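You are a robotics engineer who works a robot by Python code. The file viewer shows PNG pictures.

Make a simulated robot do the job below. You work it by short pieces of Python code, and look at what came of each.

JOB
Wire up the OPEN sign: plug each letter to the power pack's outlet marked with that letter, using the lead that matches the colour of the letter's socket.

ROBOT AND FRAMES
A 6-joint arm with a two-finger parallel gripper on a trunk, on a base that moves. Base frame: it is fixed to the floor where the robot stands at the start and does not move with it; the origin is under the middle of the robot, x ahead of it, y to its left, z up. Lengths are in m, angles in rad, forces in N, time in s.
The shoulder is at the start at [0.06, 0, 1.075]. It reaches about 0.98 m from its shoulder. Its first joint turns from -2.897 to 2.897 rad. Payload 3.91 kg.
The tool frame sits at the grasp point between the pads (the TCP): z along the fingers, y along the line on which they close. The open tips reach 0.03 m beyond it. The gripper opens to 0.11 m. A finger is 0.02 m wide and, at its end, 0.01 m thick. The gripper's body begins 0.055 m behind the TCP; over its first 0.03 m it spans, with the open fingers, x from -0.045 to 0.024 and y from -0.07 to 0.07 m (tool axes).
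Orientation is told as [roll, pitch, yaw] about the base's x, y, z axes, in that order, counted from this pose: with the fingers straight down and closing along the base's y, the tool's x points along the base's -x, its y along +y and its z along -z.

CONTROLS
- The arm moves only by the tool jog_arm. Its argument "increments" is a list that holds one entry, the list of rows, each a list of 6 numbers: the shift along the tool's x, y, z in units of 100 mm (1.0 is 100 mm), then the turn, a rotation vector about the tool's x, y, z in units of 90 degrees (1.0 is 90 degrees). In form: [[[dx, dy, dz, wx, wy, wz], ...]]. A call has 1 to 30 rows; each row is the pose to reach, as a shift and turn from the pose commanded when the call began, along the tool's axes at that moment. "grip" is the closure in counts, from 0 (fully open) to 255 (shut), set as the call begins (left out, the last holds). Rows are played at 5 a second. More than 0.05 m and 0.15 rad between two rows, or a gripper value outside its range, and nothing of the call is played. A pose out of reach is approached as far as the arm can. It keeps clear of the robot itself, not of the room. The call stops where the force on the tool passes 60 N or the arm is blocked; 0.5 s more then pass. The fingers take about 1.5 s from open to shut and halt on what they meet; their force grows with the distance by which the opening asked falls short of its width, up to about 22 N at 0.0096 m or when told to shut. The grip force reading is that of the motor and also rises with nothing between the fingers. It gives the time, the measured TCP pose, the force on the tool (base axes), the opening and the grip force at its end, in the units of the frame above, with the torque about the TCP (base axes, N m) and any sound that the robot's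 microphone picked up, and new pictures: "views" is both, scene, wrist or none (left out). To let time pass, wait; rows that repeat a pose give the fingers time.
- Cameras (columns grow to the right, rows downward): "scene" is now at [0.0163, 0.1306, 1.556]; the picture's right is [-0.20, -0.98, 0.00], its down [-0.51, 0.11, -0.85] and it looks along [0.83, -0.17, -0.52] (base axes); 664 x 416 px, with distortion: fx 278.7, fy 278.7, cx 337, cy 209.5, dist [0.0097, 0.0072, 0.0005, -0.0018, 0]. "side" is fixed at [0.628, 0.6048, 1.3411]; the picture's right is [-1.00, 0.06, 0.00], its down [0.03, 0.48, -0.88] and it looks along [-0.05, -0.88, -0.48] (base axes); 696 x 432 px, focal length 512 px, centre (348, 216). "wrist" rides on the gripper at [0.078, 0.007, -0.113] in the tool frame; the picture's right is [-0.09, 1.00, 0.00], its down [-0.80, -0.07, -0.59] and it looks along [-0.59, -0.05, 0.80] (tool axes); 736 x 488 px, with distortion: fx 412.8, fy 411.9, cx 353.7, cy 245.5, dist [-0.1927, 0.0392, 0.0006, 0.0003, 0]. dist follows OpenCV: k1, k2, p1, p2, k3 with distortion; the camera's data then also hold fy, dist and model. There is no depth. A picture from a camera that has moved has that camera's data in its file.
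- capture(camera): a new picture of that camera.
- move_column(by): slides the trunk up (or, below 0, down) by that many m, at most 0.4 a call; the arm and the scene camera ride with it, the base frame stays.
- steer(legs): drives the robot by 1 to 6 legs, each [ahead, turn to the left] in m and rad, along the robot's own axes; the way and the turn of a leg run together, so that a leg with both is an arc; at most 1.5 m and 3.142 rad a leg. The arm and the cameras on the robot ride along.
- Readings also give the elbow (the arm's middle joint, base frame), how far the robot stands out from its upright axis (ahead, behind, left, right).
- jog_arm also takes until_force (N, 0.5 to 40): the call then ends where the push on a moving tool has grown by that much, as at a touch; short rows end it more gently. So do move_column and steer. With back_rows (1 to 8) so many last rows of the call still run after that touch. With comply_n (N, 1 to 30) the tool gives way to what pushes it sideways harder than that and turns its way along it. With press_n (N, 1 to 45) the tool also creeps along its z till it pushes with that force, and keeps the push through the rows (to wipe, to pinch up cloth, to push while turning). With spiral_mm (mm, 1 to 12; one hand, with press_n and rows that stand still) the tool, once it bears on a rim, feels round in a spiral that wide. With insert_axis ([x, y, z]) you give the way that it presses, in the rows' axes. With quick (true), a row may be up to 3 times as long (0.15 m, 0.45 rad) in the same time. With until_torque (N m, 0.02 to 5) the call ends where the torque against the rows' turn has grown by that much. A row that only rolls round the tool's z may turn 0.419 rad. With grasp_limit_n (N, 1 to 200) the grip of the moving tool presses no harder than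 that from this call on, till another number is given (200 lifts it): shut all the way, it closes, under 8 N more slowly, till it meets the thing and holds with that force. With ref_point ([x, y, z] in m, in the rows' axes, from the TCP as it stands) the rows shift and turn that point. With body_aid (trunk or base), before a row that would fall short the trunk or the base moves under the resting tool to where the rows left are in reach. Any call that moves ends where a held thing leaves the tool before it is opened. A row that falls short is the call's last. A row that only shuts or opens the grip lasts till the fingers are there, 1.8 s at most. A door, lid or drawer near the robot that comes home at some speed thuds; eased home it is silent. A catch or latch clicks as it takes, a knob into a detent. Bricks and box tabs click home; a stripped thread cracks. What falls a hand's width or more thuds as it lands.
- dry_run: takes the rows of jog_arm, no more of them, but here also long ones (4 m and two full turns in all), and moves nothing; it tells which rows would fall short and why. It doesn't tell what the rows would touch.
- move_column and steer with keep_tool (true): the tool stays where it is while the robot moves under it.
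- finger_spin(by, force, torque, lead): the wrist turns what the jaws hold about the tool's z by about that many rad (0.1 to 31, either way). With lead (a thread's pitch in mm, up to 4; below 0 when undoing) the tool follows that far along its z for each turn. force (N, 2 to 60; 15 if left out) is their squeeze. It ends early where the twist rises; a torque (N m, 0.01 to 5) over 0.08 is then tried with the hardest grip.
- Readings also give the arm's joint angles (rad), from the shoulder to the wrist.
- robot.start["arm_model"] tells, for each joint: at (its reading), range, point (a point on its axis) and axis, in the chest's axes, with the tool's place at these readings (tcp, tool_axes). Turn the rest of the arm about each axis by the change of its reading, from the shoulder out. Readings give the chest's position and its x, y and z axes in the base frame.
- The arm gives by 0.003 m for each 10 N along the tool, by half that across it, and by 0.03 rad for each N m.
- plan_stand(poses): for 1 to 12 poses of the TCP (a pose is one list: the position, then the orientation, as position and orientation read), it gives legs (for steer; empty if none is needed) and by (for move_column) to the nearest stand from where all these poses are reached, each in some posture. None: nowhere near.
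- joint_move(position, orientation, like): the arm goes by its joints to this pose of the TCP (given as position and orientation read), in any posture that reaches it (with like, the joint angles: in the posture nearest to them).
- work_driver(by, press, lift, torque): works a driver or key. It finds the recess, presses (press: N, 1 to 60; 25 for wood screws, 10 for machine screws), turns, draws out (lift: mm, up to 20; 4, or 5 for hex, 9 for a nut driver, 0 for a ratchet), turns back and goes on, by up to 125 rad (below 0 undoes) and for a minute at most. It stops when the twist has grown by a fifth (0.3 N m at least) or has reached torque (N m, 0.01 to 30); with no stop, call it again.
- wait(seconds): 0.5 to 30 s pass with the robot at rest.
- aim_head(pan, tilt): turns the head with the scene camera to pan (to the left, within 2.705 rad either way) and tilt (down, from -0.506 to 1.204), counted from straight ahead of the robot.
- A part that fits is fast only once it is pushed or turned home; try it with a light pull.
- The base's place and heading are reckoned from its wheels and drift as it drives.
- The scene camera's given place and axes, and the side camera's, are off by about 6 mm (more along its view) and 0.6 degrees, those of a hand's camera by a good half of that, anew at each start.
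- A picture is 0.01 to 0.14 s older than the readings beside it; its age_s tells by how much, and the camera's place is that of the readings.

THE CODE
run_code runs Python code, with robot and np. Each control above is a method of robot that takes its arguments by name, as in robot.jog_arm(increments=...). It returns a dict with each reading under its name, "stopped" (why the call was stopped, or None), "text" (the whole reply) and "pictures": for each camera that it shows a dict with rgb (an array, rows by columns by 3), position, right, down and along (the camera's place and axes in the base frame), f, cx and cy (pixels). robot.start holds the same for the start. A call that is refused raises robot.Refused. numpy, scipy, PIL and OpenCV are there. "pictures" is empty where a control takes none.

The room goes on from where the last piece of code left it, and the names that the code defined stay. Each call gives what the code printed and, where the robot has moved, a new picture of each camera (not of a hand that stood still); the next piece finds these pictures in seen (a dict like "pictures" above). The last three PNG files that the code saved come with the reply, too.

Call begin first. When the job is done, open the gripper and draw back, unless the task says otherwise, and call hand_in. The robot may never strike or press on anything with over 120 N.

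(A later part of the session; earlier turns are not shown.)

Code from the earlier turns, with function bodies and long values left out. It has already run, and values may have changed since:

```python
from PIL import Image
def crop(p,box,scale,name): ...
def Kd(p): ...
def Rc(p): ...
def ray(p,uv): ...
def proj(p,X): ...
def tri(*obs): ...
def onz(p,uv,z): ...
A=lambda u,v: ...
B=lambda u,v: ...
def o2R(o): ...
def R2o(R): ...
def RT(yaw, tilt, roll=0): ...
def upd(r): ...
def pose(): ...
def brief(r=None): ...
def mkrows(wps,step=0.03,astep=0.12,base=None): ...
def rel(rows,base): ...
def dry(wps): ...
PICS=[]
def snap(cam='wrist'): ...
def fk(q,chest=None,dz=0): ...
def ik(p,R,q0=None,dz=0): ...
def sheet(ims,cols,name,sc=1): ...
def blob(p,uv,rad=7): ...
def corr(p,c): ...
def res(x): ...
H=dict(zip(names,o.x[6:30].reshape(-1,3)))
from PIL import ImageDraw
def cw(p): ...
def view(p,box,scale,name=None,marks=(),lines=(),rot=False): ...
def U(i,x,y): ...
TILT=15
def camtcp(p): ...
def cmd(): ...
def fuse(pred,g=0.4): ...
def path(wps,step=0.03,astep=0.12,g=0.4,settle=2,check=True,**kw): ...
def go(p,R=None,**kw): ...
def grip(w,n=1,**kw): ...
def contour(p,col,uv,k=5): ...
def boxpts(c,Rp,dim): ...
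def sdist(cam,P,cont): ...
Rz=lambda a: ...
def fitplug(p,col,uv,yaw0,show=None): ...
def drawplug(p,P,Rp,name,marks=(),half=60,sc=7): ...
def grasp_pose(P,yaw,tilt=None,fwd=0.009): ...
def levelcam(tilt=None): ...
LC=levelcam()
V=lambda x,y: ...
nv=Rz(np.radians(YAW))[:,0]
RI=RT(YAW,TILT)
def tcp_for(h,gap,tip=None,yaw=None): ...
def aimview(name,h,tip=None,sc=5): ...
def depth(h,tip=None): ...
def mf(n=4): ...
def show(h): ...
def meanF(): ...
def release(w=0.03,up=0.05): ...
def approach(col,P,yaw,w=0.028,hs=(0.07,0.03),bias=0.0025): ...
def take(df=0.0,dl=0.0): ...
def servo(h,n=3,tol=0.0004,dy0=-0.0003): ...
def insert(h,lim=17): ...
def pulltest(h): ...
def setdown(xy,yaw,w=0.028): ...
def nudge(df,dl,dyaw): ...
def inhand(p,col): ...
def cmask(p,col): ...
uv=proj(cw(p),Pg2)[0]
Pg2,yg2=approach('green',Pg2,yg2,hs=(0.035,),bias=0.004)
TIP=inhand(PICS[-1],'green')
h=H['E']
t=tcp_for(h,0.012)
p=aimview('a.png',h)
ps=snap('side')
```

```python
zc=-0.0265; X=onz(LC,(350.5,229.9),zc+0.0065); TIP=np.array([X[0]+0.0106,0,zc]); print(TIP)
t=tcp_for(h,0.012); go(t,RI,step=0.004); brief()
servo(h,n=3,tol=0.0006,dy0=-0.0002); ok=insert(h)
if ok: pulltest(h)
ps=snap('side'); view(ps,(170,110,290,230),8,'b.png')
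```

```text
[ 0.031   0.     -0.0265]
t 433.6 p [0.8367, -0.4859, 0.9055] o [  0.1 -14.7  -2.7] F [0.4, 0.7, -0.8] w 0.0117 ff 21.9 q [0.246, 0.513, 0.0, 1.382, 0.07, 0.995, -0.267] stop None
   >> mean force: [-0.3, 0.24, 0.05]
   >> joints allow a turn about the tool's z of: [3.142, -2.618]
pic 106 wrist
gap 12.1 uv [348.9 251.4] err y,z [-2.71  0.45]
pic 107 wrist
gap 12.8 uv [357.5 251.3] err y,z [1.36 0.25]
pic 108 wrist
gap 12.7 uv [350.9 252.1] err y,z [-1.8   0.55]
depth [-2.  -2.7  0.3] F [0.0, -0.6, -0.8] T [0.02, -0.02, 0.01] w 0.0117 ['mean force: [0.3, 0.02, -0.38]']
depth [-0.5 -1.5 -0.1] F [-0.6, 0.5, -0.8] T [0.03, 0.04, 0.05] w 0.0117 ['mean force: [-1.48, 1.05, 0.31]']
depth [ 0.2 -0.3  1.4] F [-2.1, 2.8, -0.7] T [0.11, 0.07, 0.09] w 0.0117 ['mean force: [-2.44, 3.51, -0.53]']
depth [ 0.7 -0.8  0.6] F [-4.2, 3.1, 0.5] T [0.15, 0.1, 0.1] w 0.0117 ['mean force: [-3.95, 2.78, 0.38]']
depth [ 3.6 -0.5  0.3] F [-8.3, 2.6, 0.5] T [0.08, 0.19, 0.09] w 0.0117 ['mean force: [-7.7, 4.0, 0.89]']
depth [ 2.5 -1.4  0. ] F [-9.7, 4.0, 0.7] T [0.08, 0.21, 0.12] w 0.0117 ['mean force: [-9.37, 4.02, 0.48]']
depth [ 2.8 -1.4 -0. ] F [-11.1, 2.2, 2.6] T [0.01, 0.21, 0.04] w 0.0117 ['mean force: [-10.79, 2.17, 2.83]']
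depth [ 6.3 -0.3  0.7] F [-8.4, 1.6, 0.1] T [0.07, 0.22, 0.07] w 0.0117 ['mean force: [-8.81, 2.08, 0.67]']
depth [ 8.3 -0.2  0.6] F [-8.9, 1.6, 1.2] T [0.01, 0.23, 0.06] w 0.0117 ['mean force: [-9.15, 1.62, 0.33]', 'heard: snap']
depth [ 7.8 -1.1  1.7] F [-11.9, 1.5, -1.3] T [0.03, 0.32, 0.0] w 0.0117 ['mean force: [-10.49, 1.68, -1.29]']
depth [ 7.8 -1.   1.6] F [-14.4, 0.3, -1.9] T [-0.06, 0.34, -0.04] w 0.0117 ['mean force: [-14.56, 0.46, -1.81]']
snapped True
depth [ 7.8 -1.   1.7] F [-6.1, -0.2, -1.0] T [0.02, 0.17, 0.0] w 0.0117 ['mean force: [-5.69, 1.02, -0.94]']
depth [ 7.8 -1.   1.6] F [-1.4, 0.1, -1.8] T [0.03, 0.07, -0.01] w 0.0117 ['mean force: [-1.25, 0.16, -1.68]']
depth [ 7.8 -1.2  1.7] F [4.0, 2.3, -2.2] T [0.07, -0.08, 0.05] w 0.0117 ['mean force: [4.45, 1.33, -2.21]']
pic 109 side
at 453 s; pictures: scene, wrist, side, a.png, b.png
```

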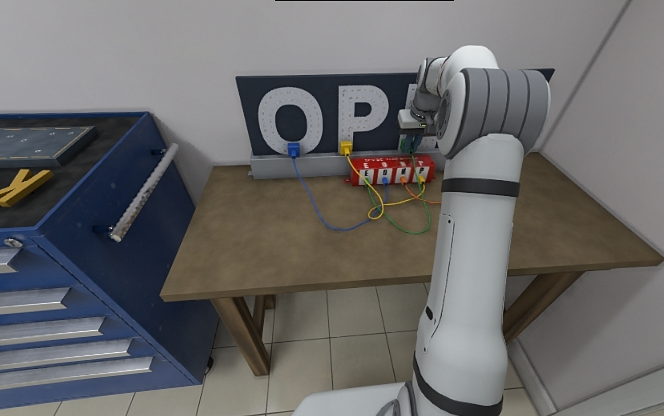

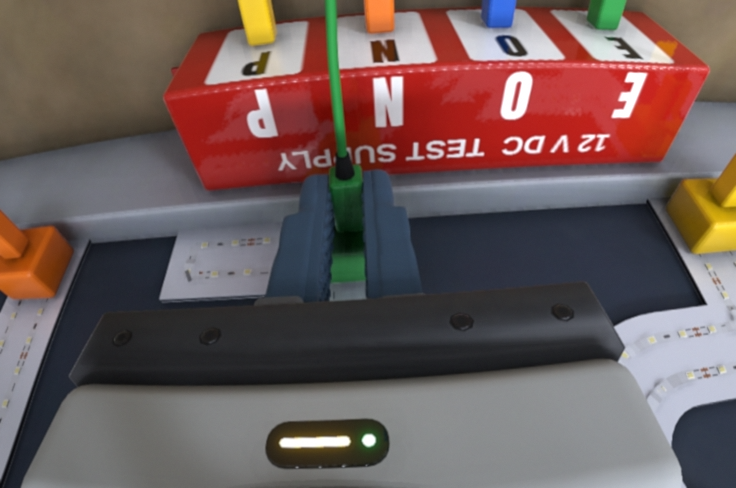

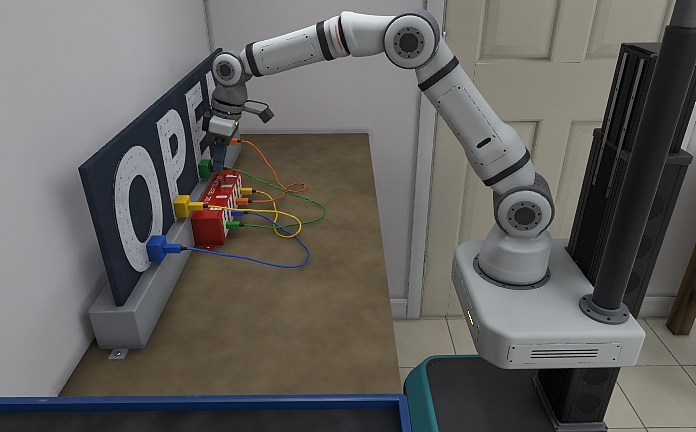

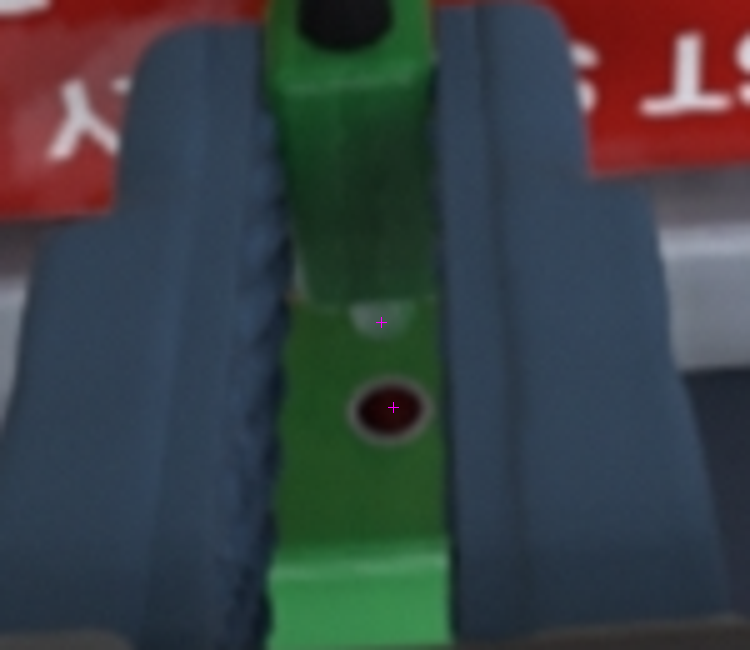

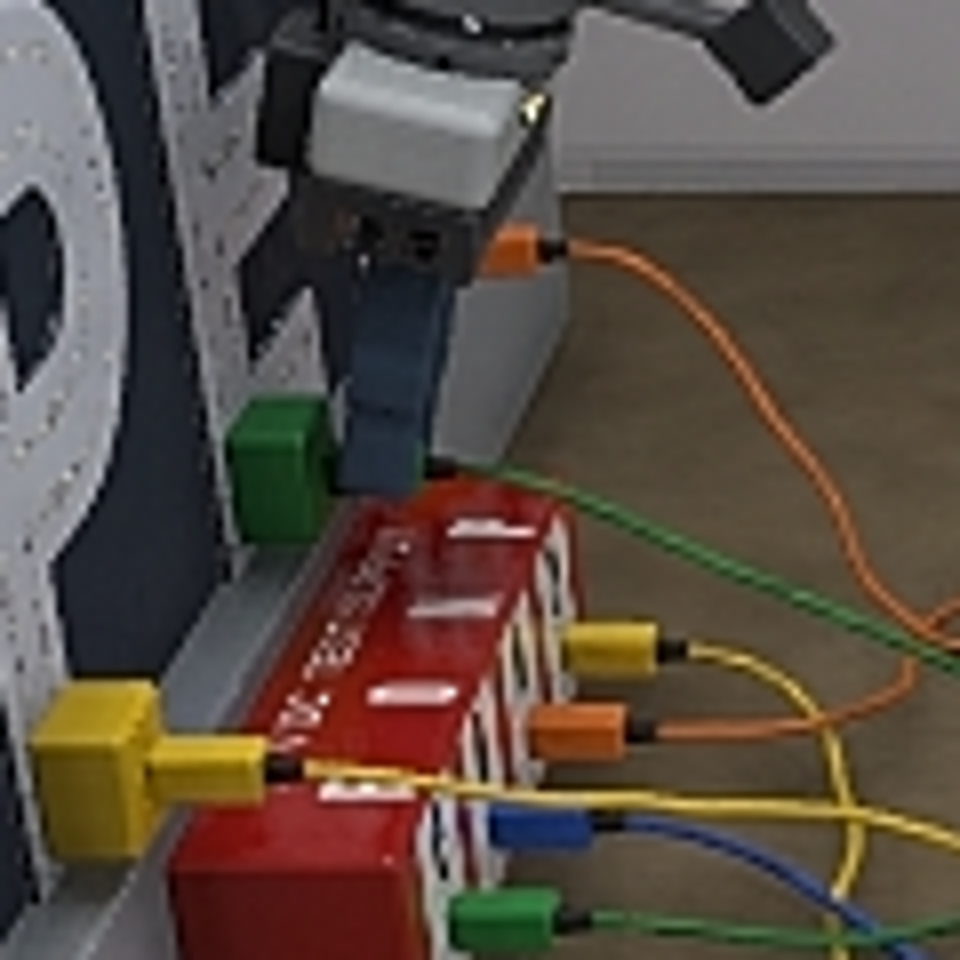

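```python
release()
go((0.76,-0.47,1.0),RI,grip=0)
ims=[]
def chk(keys):
    p=snap(); c=cw(p)
    for k in keys:
        u,v=proj(c,H[k]-nv*0.012)[0].astype(int)
        im=view(p,(u-45,v-45,u+45,v+45),5,marks=proj(c,[H[k]-nv*0.0375])); ImageDraw.Draw(im).text((5,5),k,fill=(0,255,255)); ims.append(im)
go((0.77,-0.70,0.98),RT(-65,TILT)); chk(['N'])
go((0.77,-0.50,0.98),RT(-65,TILT)); chk(['E','pP','pN'])
go((0.77,-0.36,0.98),RT(-65,TILT)); chk(['pO','pE'])
go((0.78,-0.30,0.98),RT(-65,TILT)); chk(['P'])
go((0.79,-0.15,0.98),RT(-65,TILT)); chk(['O'])
sheet(ims,4,'a.png'); brief()
```

```text
before release [ 2.25 -0.35  0.46]
width 0.0302 [ 0.17 -0.1  -0.32]
[]
pic 110 wrist
pic 111 wrist
pic 112 wrist
pic 113 wrist
pic 114 wrist
t 468.3 p [0.7873, -0.1502, 0.9785] o [  0.  -15.  -64.9] F [0.4, 0.4, 0.3] w 0.1101 ff 0.1 q [-0.41, 0.482, 0.0, 1.241, -0.264, 1.408, 1.543] stop None
   >> mean force: [0.39, 0.24, 0.12]
   >> joints allow a turn about the tool's z of: [1.396, -4.538]
at 468 s; pictures: scene, wrist, side, a.png
```

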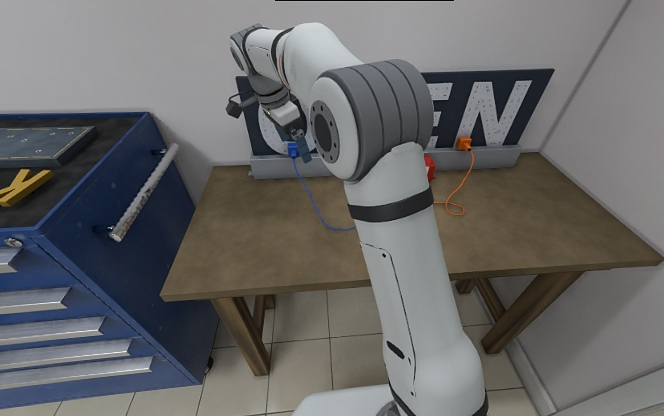

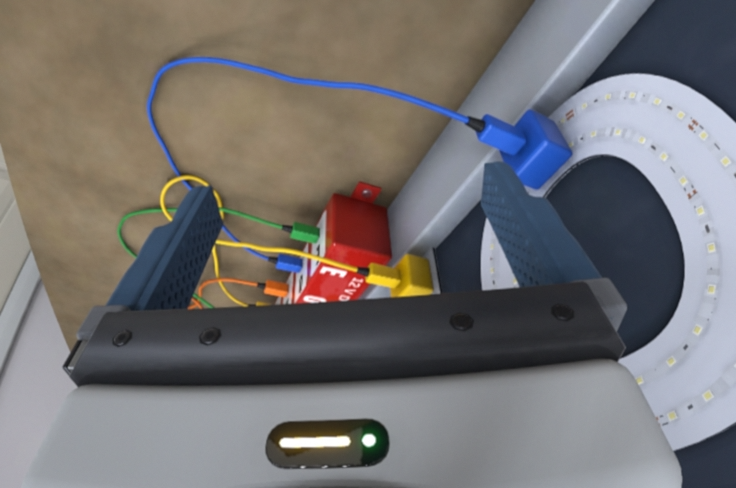

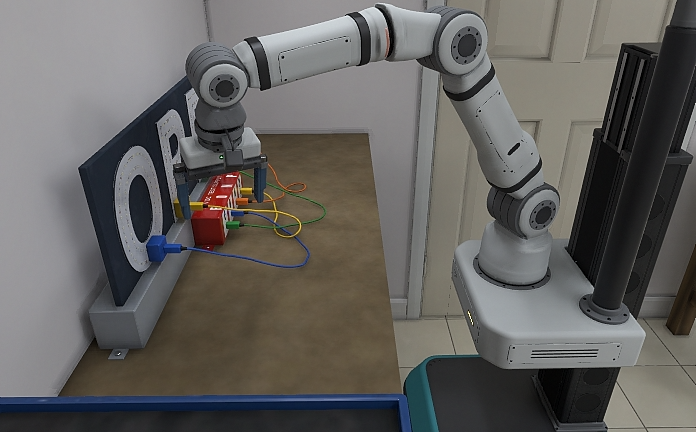

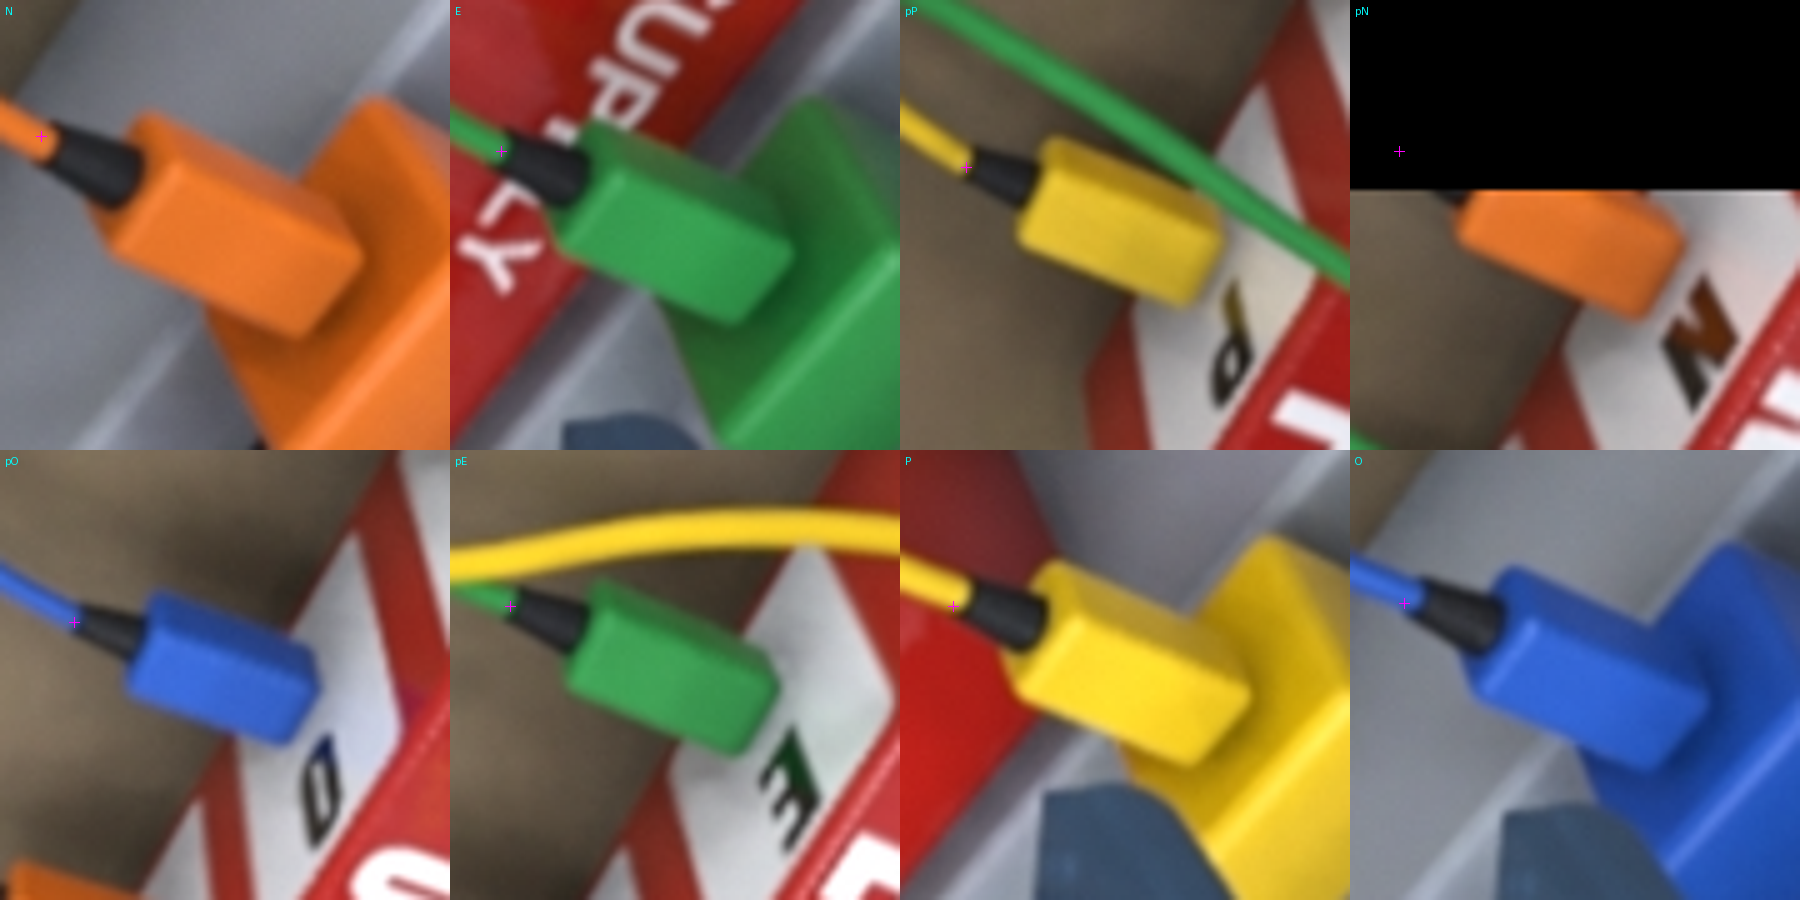

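```python
path([((0.68,-0.22,1.05),RT(-30,TILT)),((0.58,-0.44,1.05),RT(-3,TILT))]); pf=snap()
Image.fromarray(pf['rgb']).rotate(180).resize((1472,976),Image.BICUBIC).save('c.png')
go((0.45,-0.70,1.08),RT(-20,5)); r=upd(robot.wait(seconds=4)); brief()
ps=snap('side'); view(ps,(130,110,350,290),5,'b.png')
pc=snap('scene'); view(pc,(230,60,560,260),4,'a.png')
```

```text
pic 115 wrist
t 478.3 p [0.4487, -0.6992, 1.0806] o [  0.1  -4.9 -20.1] F [0.2, -0.5, -0.1] w 0.1101 ff 0.0 q [1.011, 0.068, 0.0, 1.52, 0.056, 1.487, -0.705] stop None
   >> mean force: [0.13, 0.0, -0.01]
pic 116 side
pic 117 scene
at 478 s; pictures: scene, wrist, side, c.png, b.png, a.png
```

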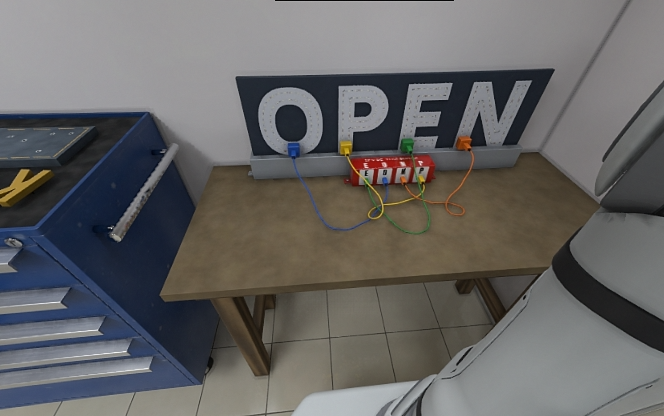

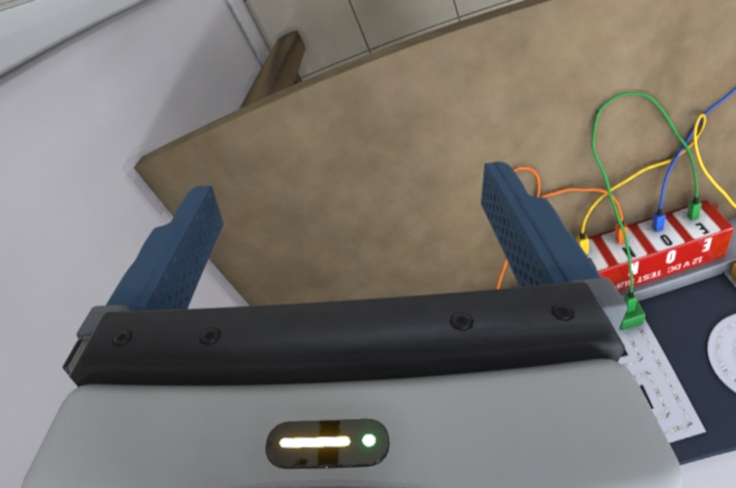

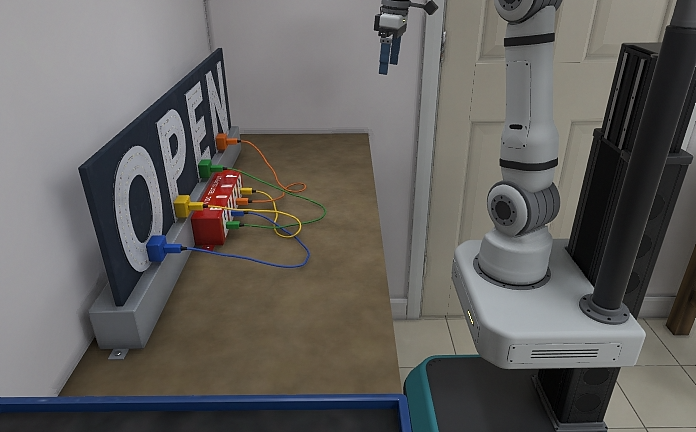

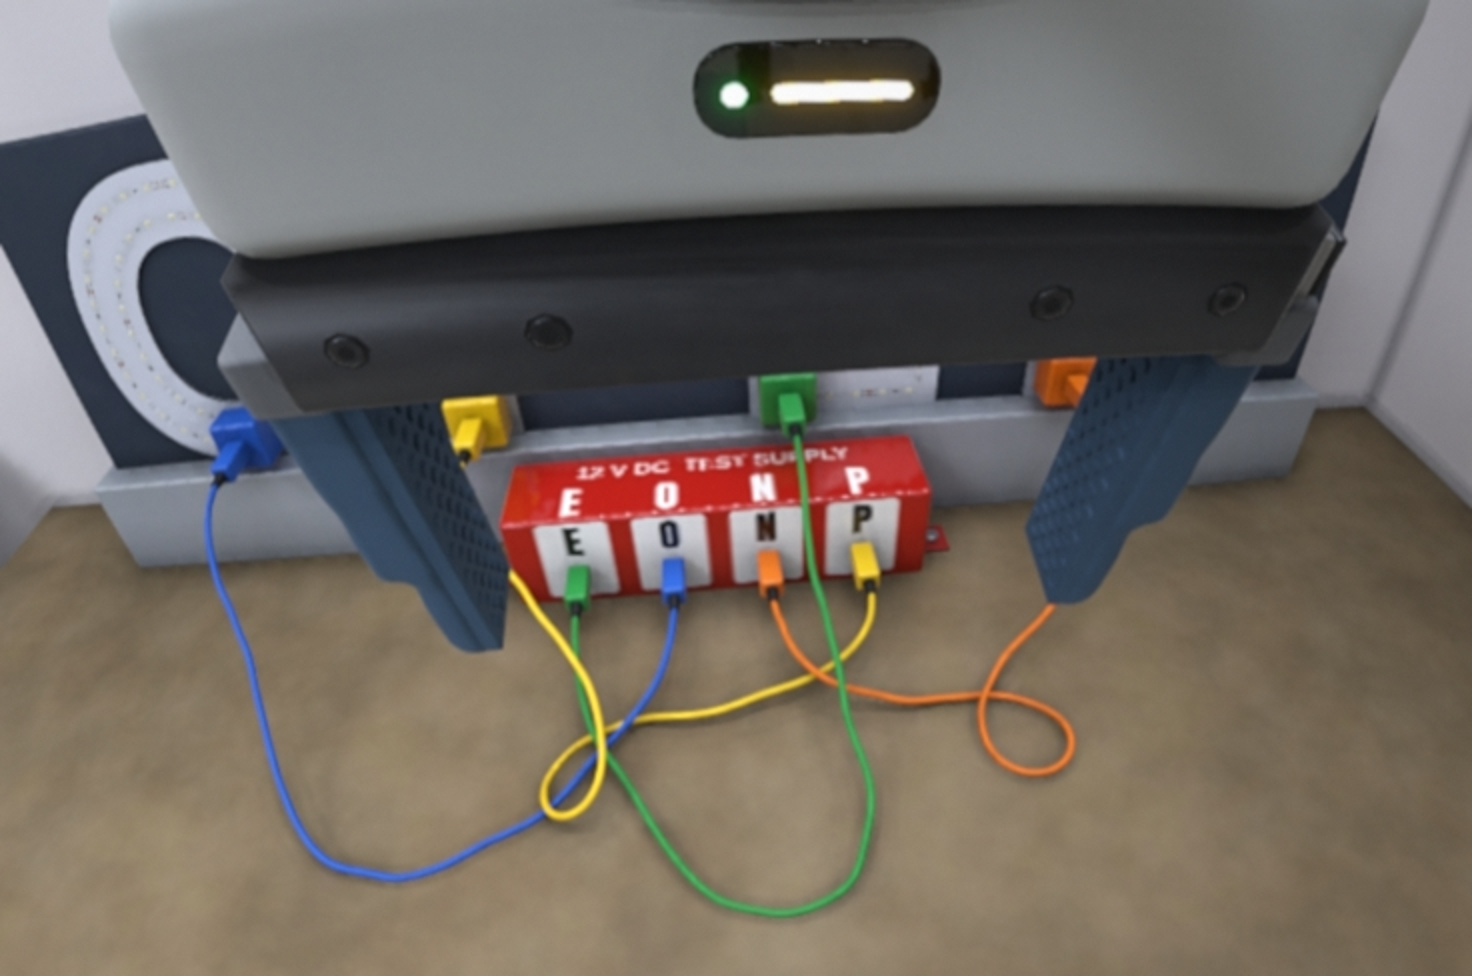

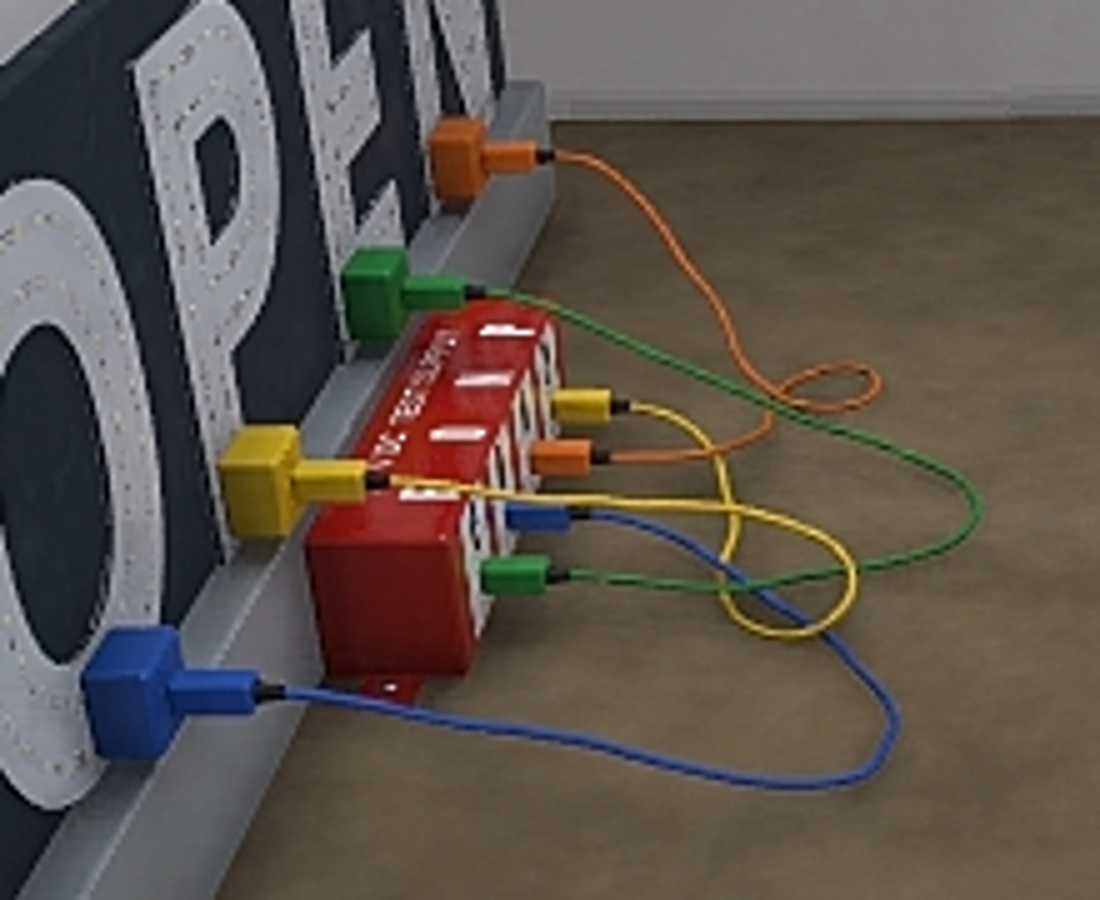

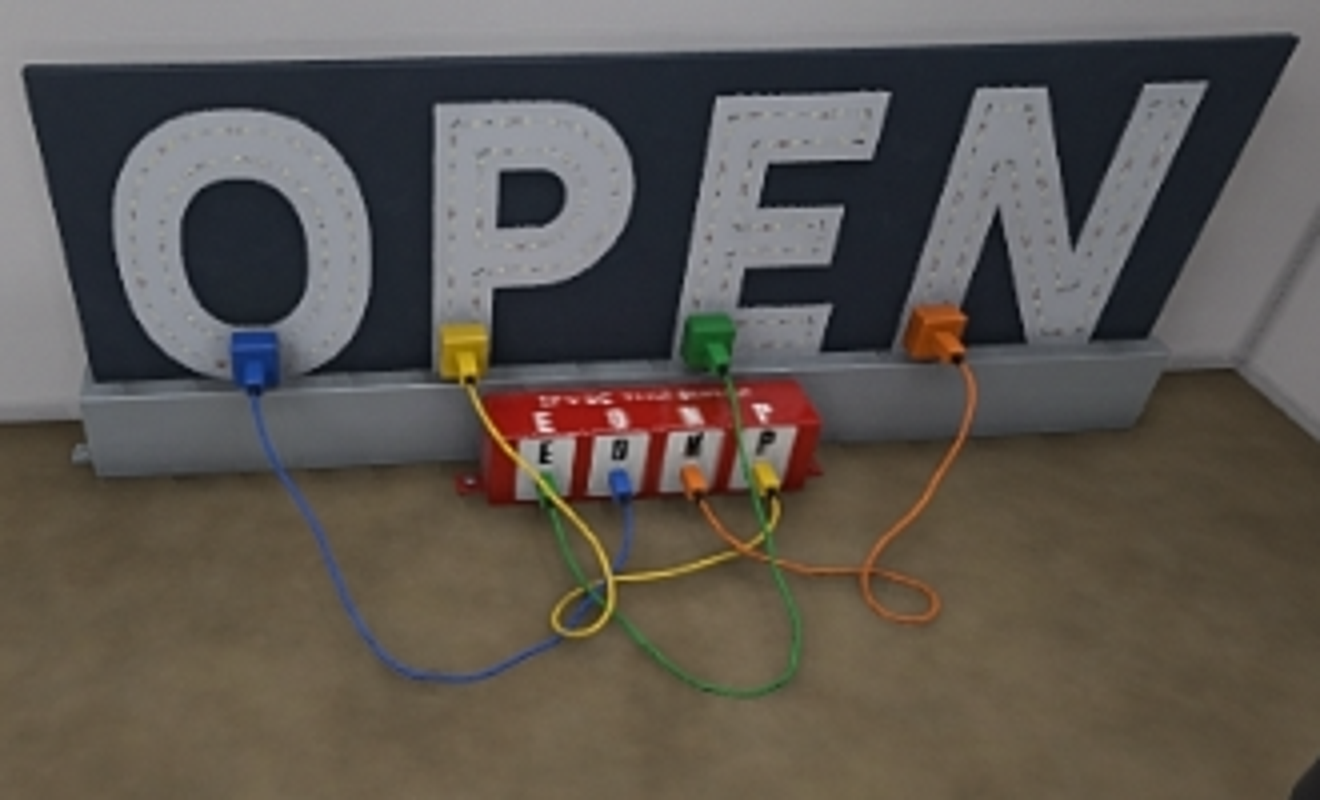

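Request:
hand_in()

```text
Handed in.
```

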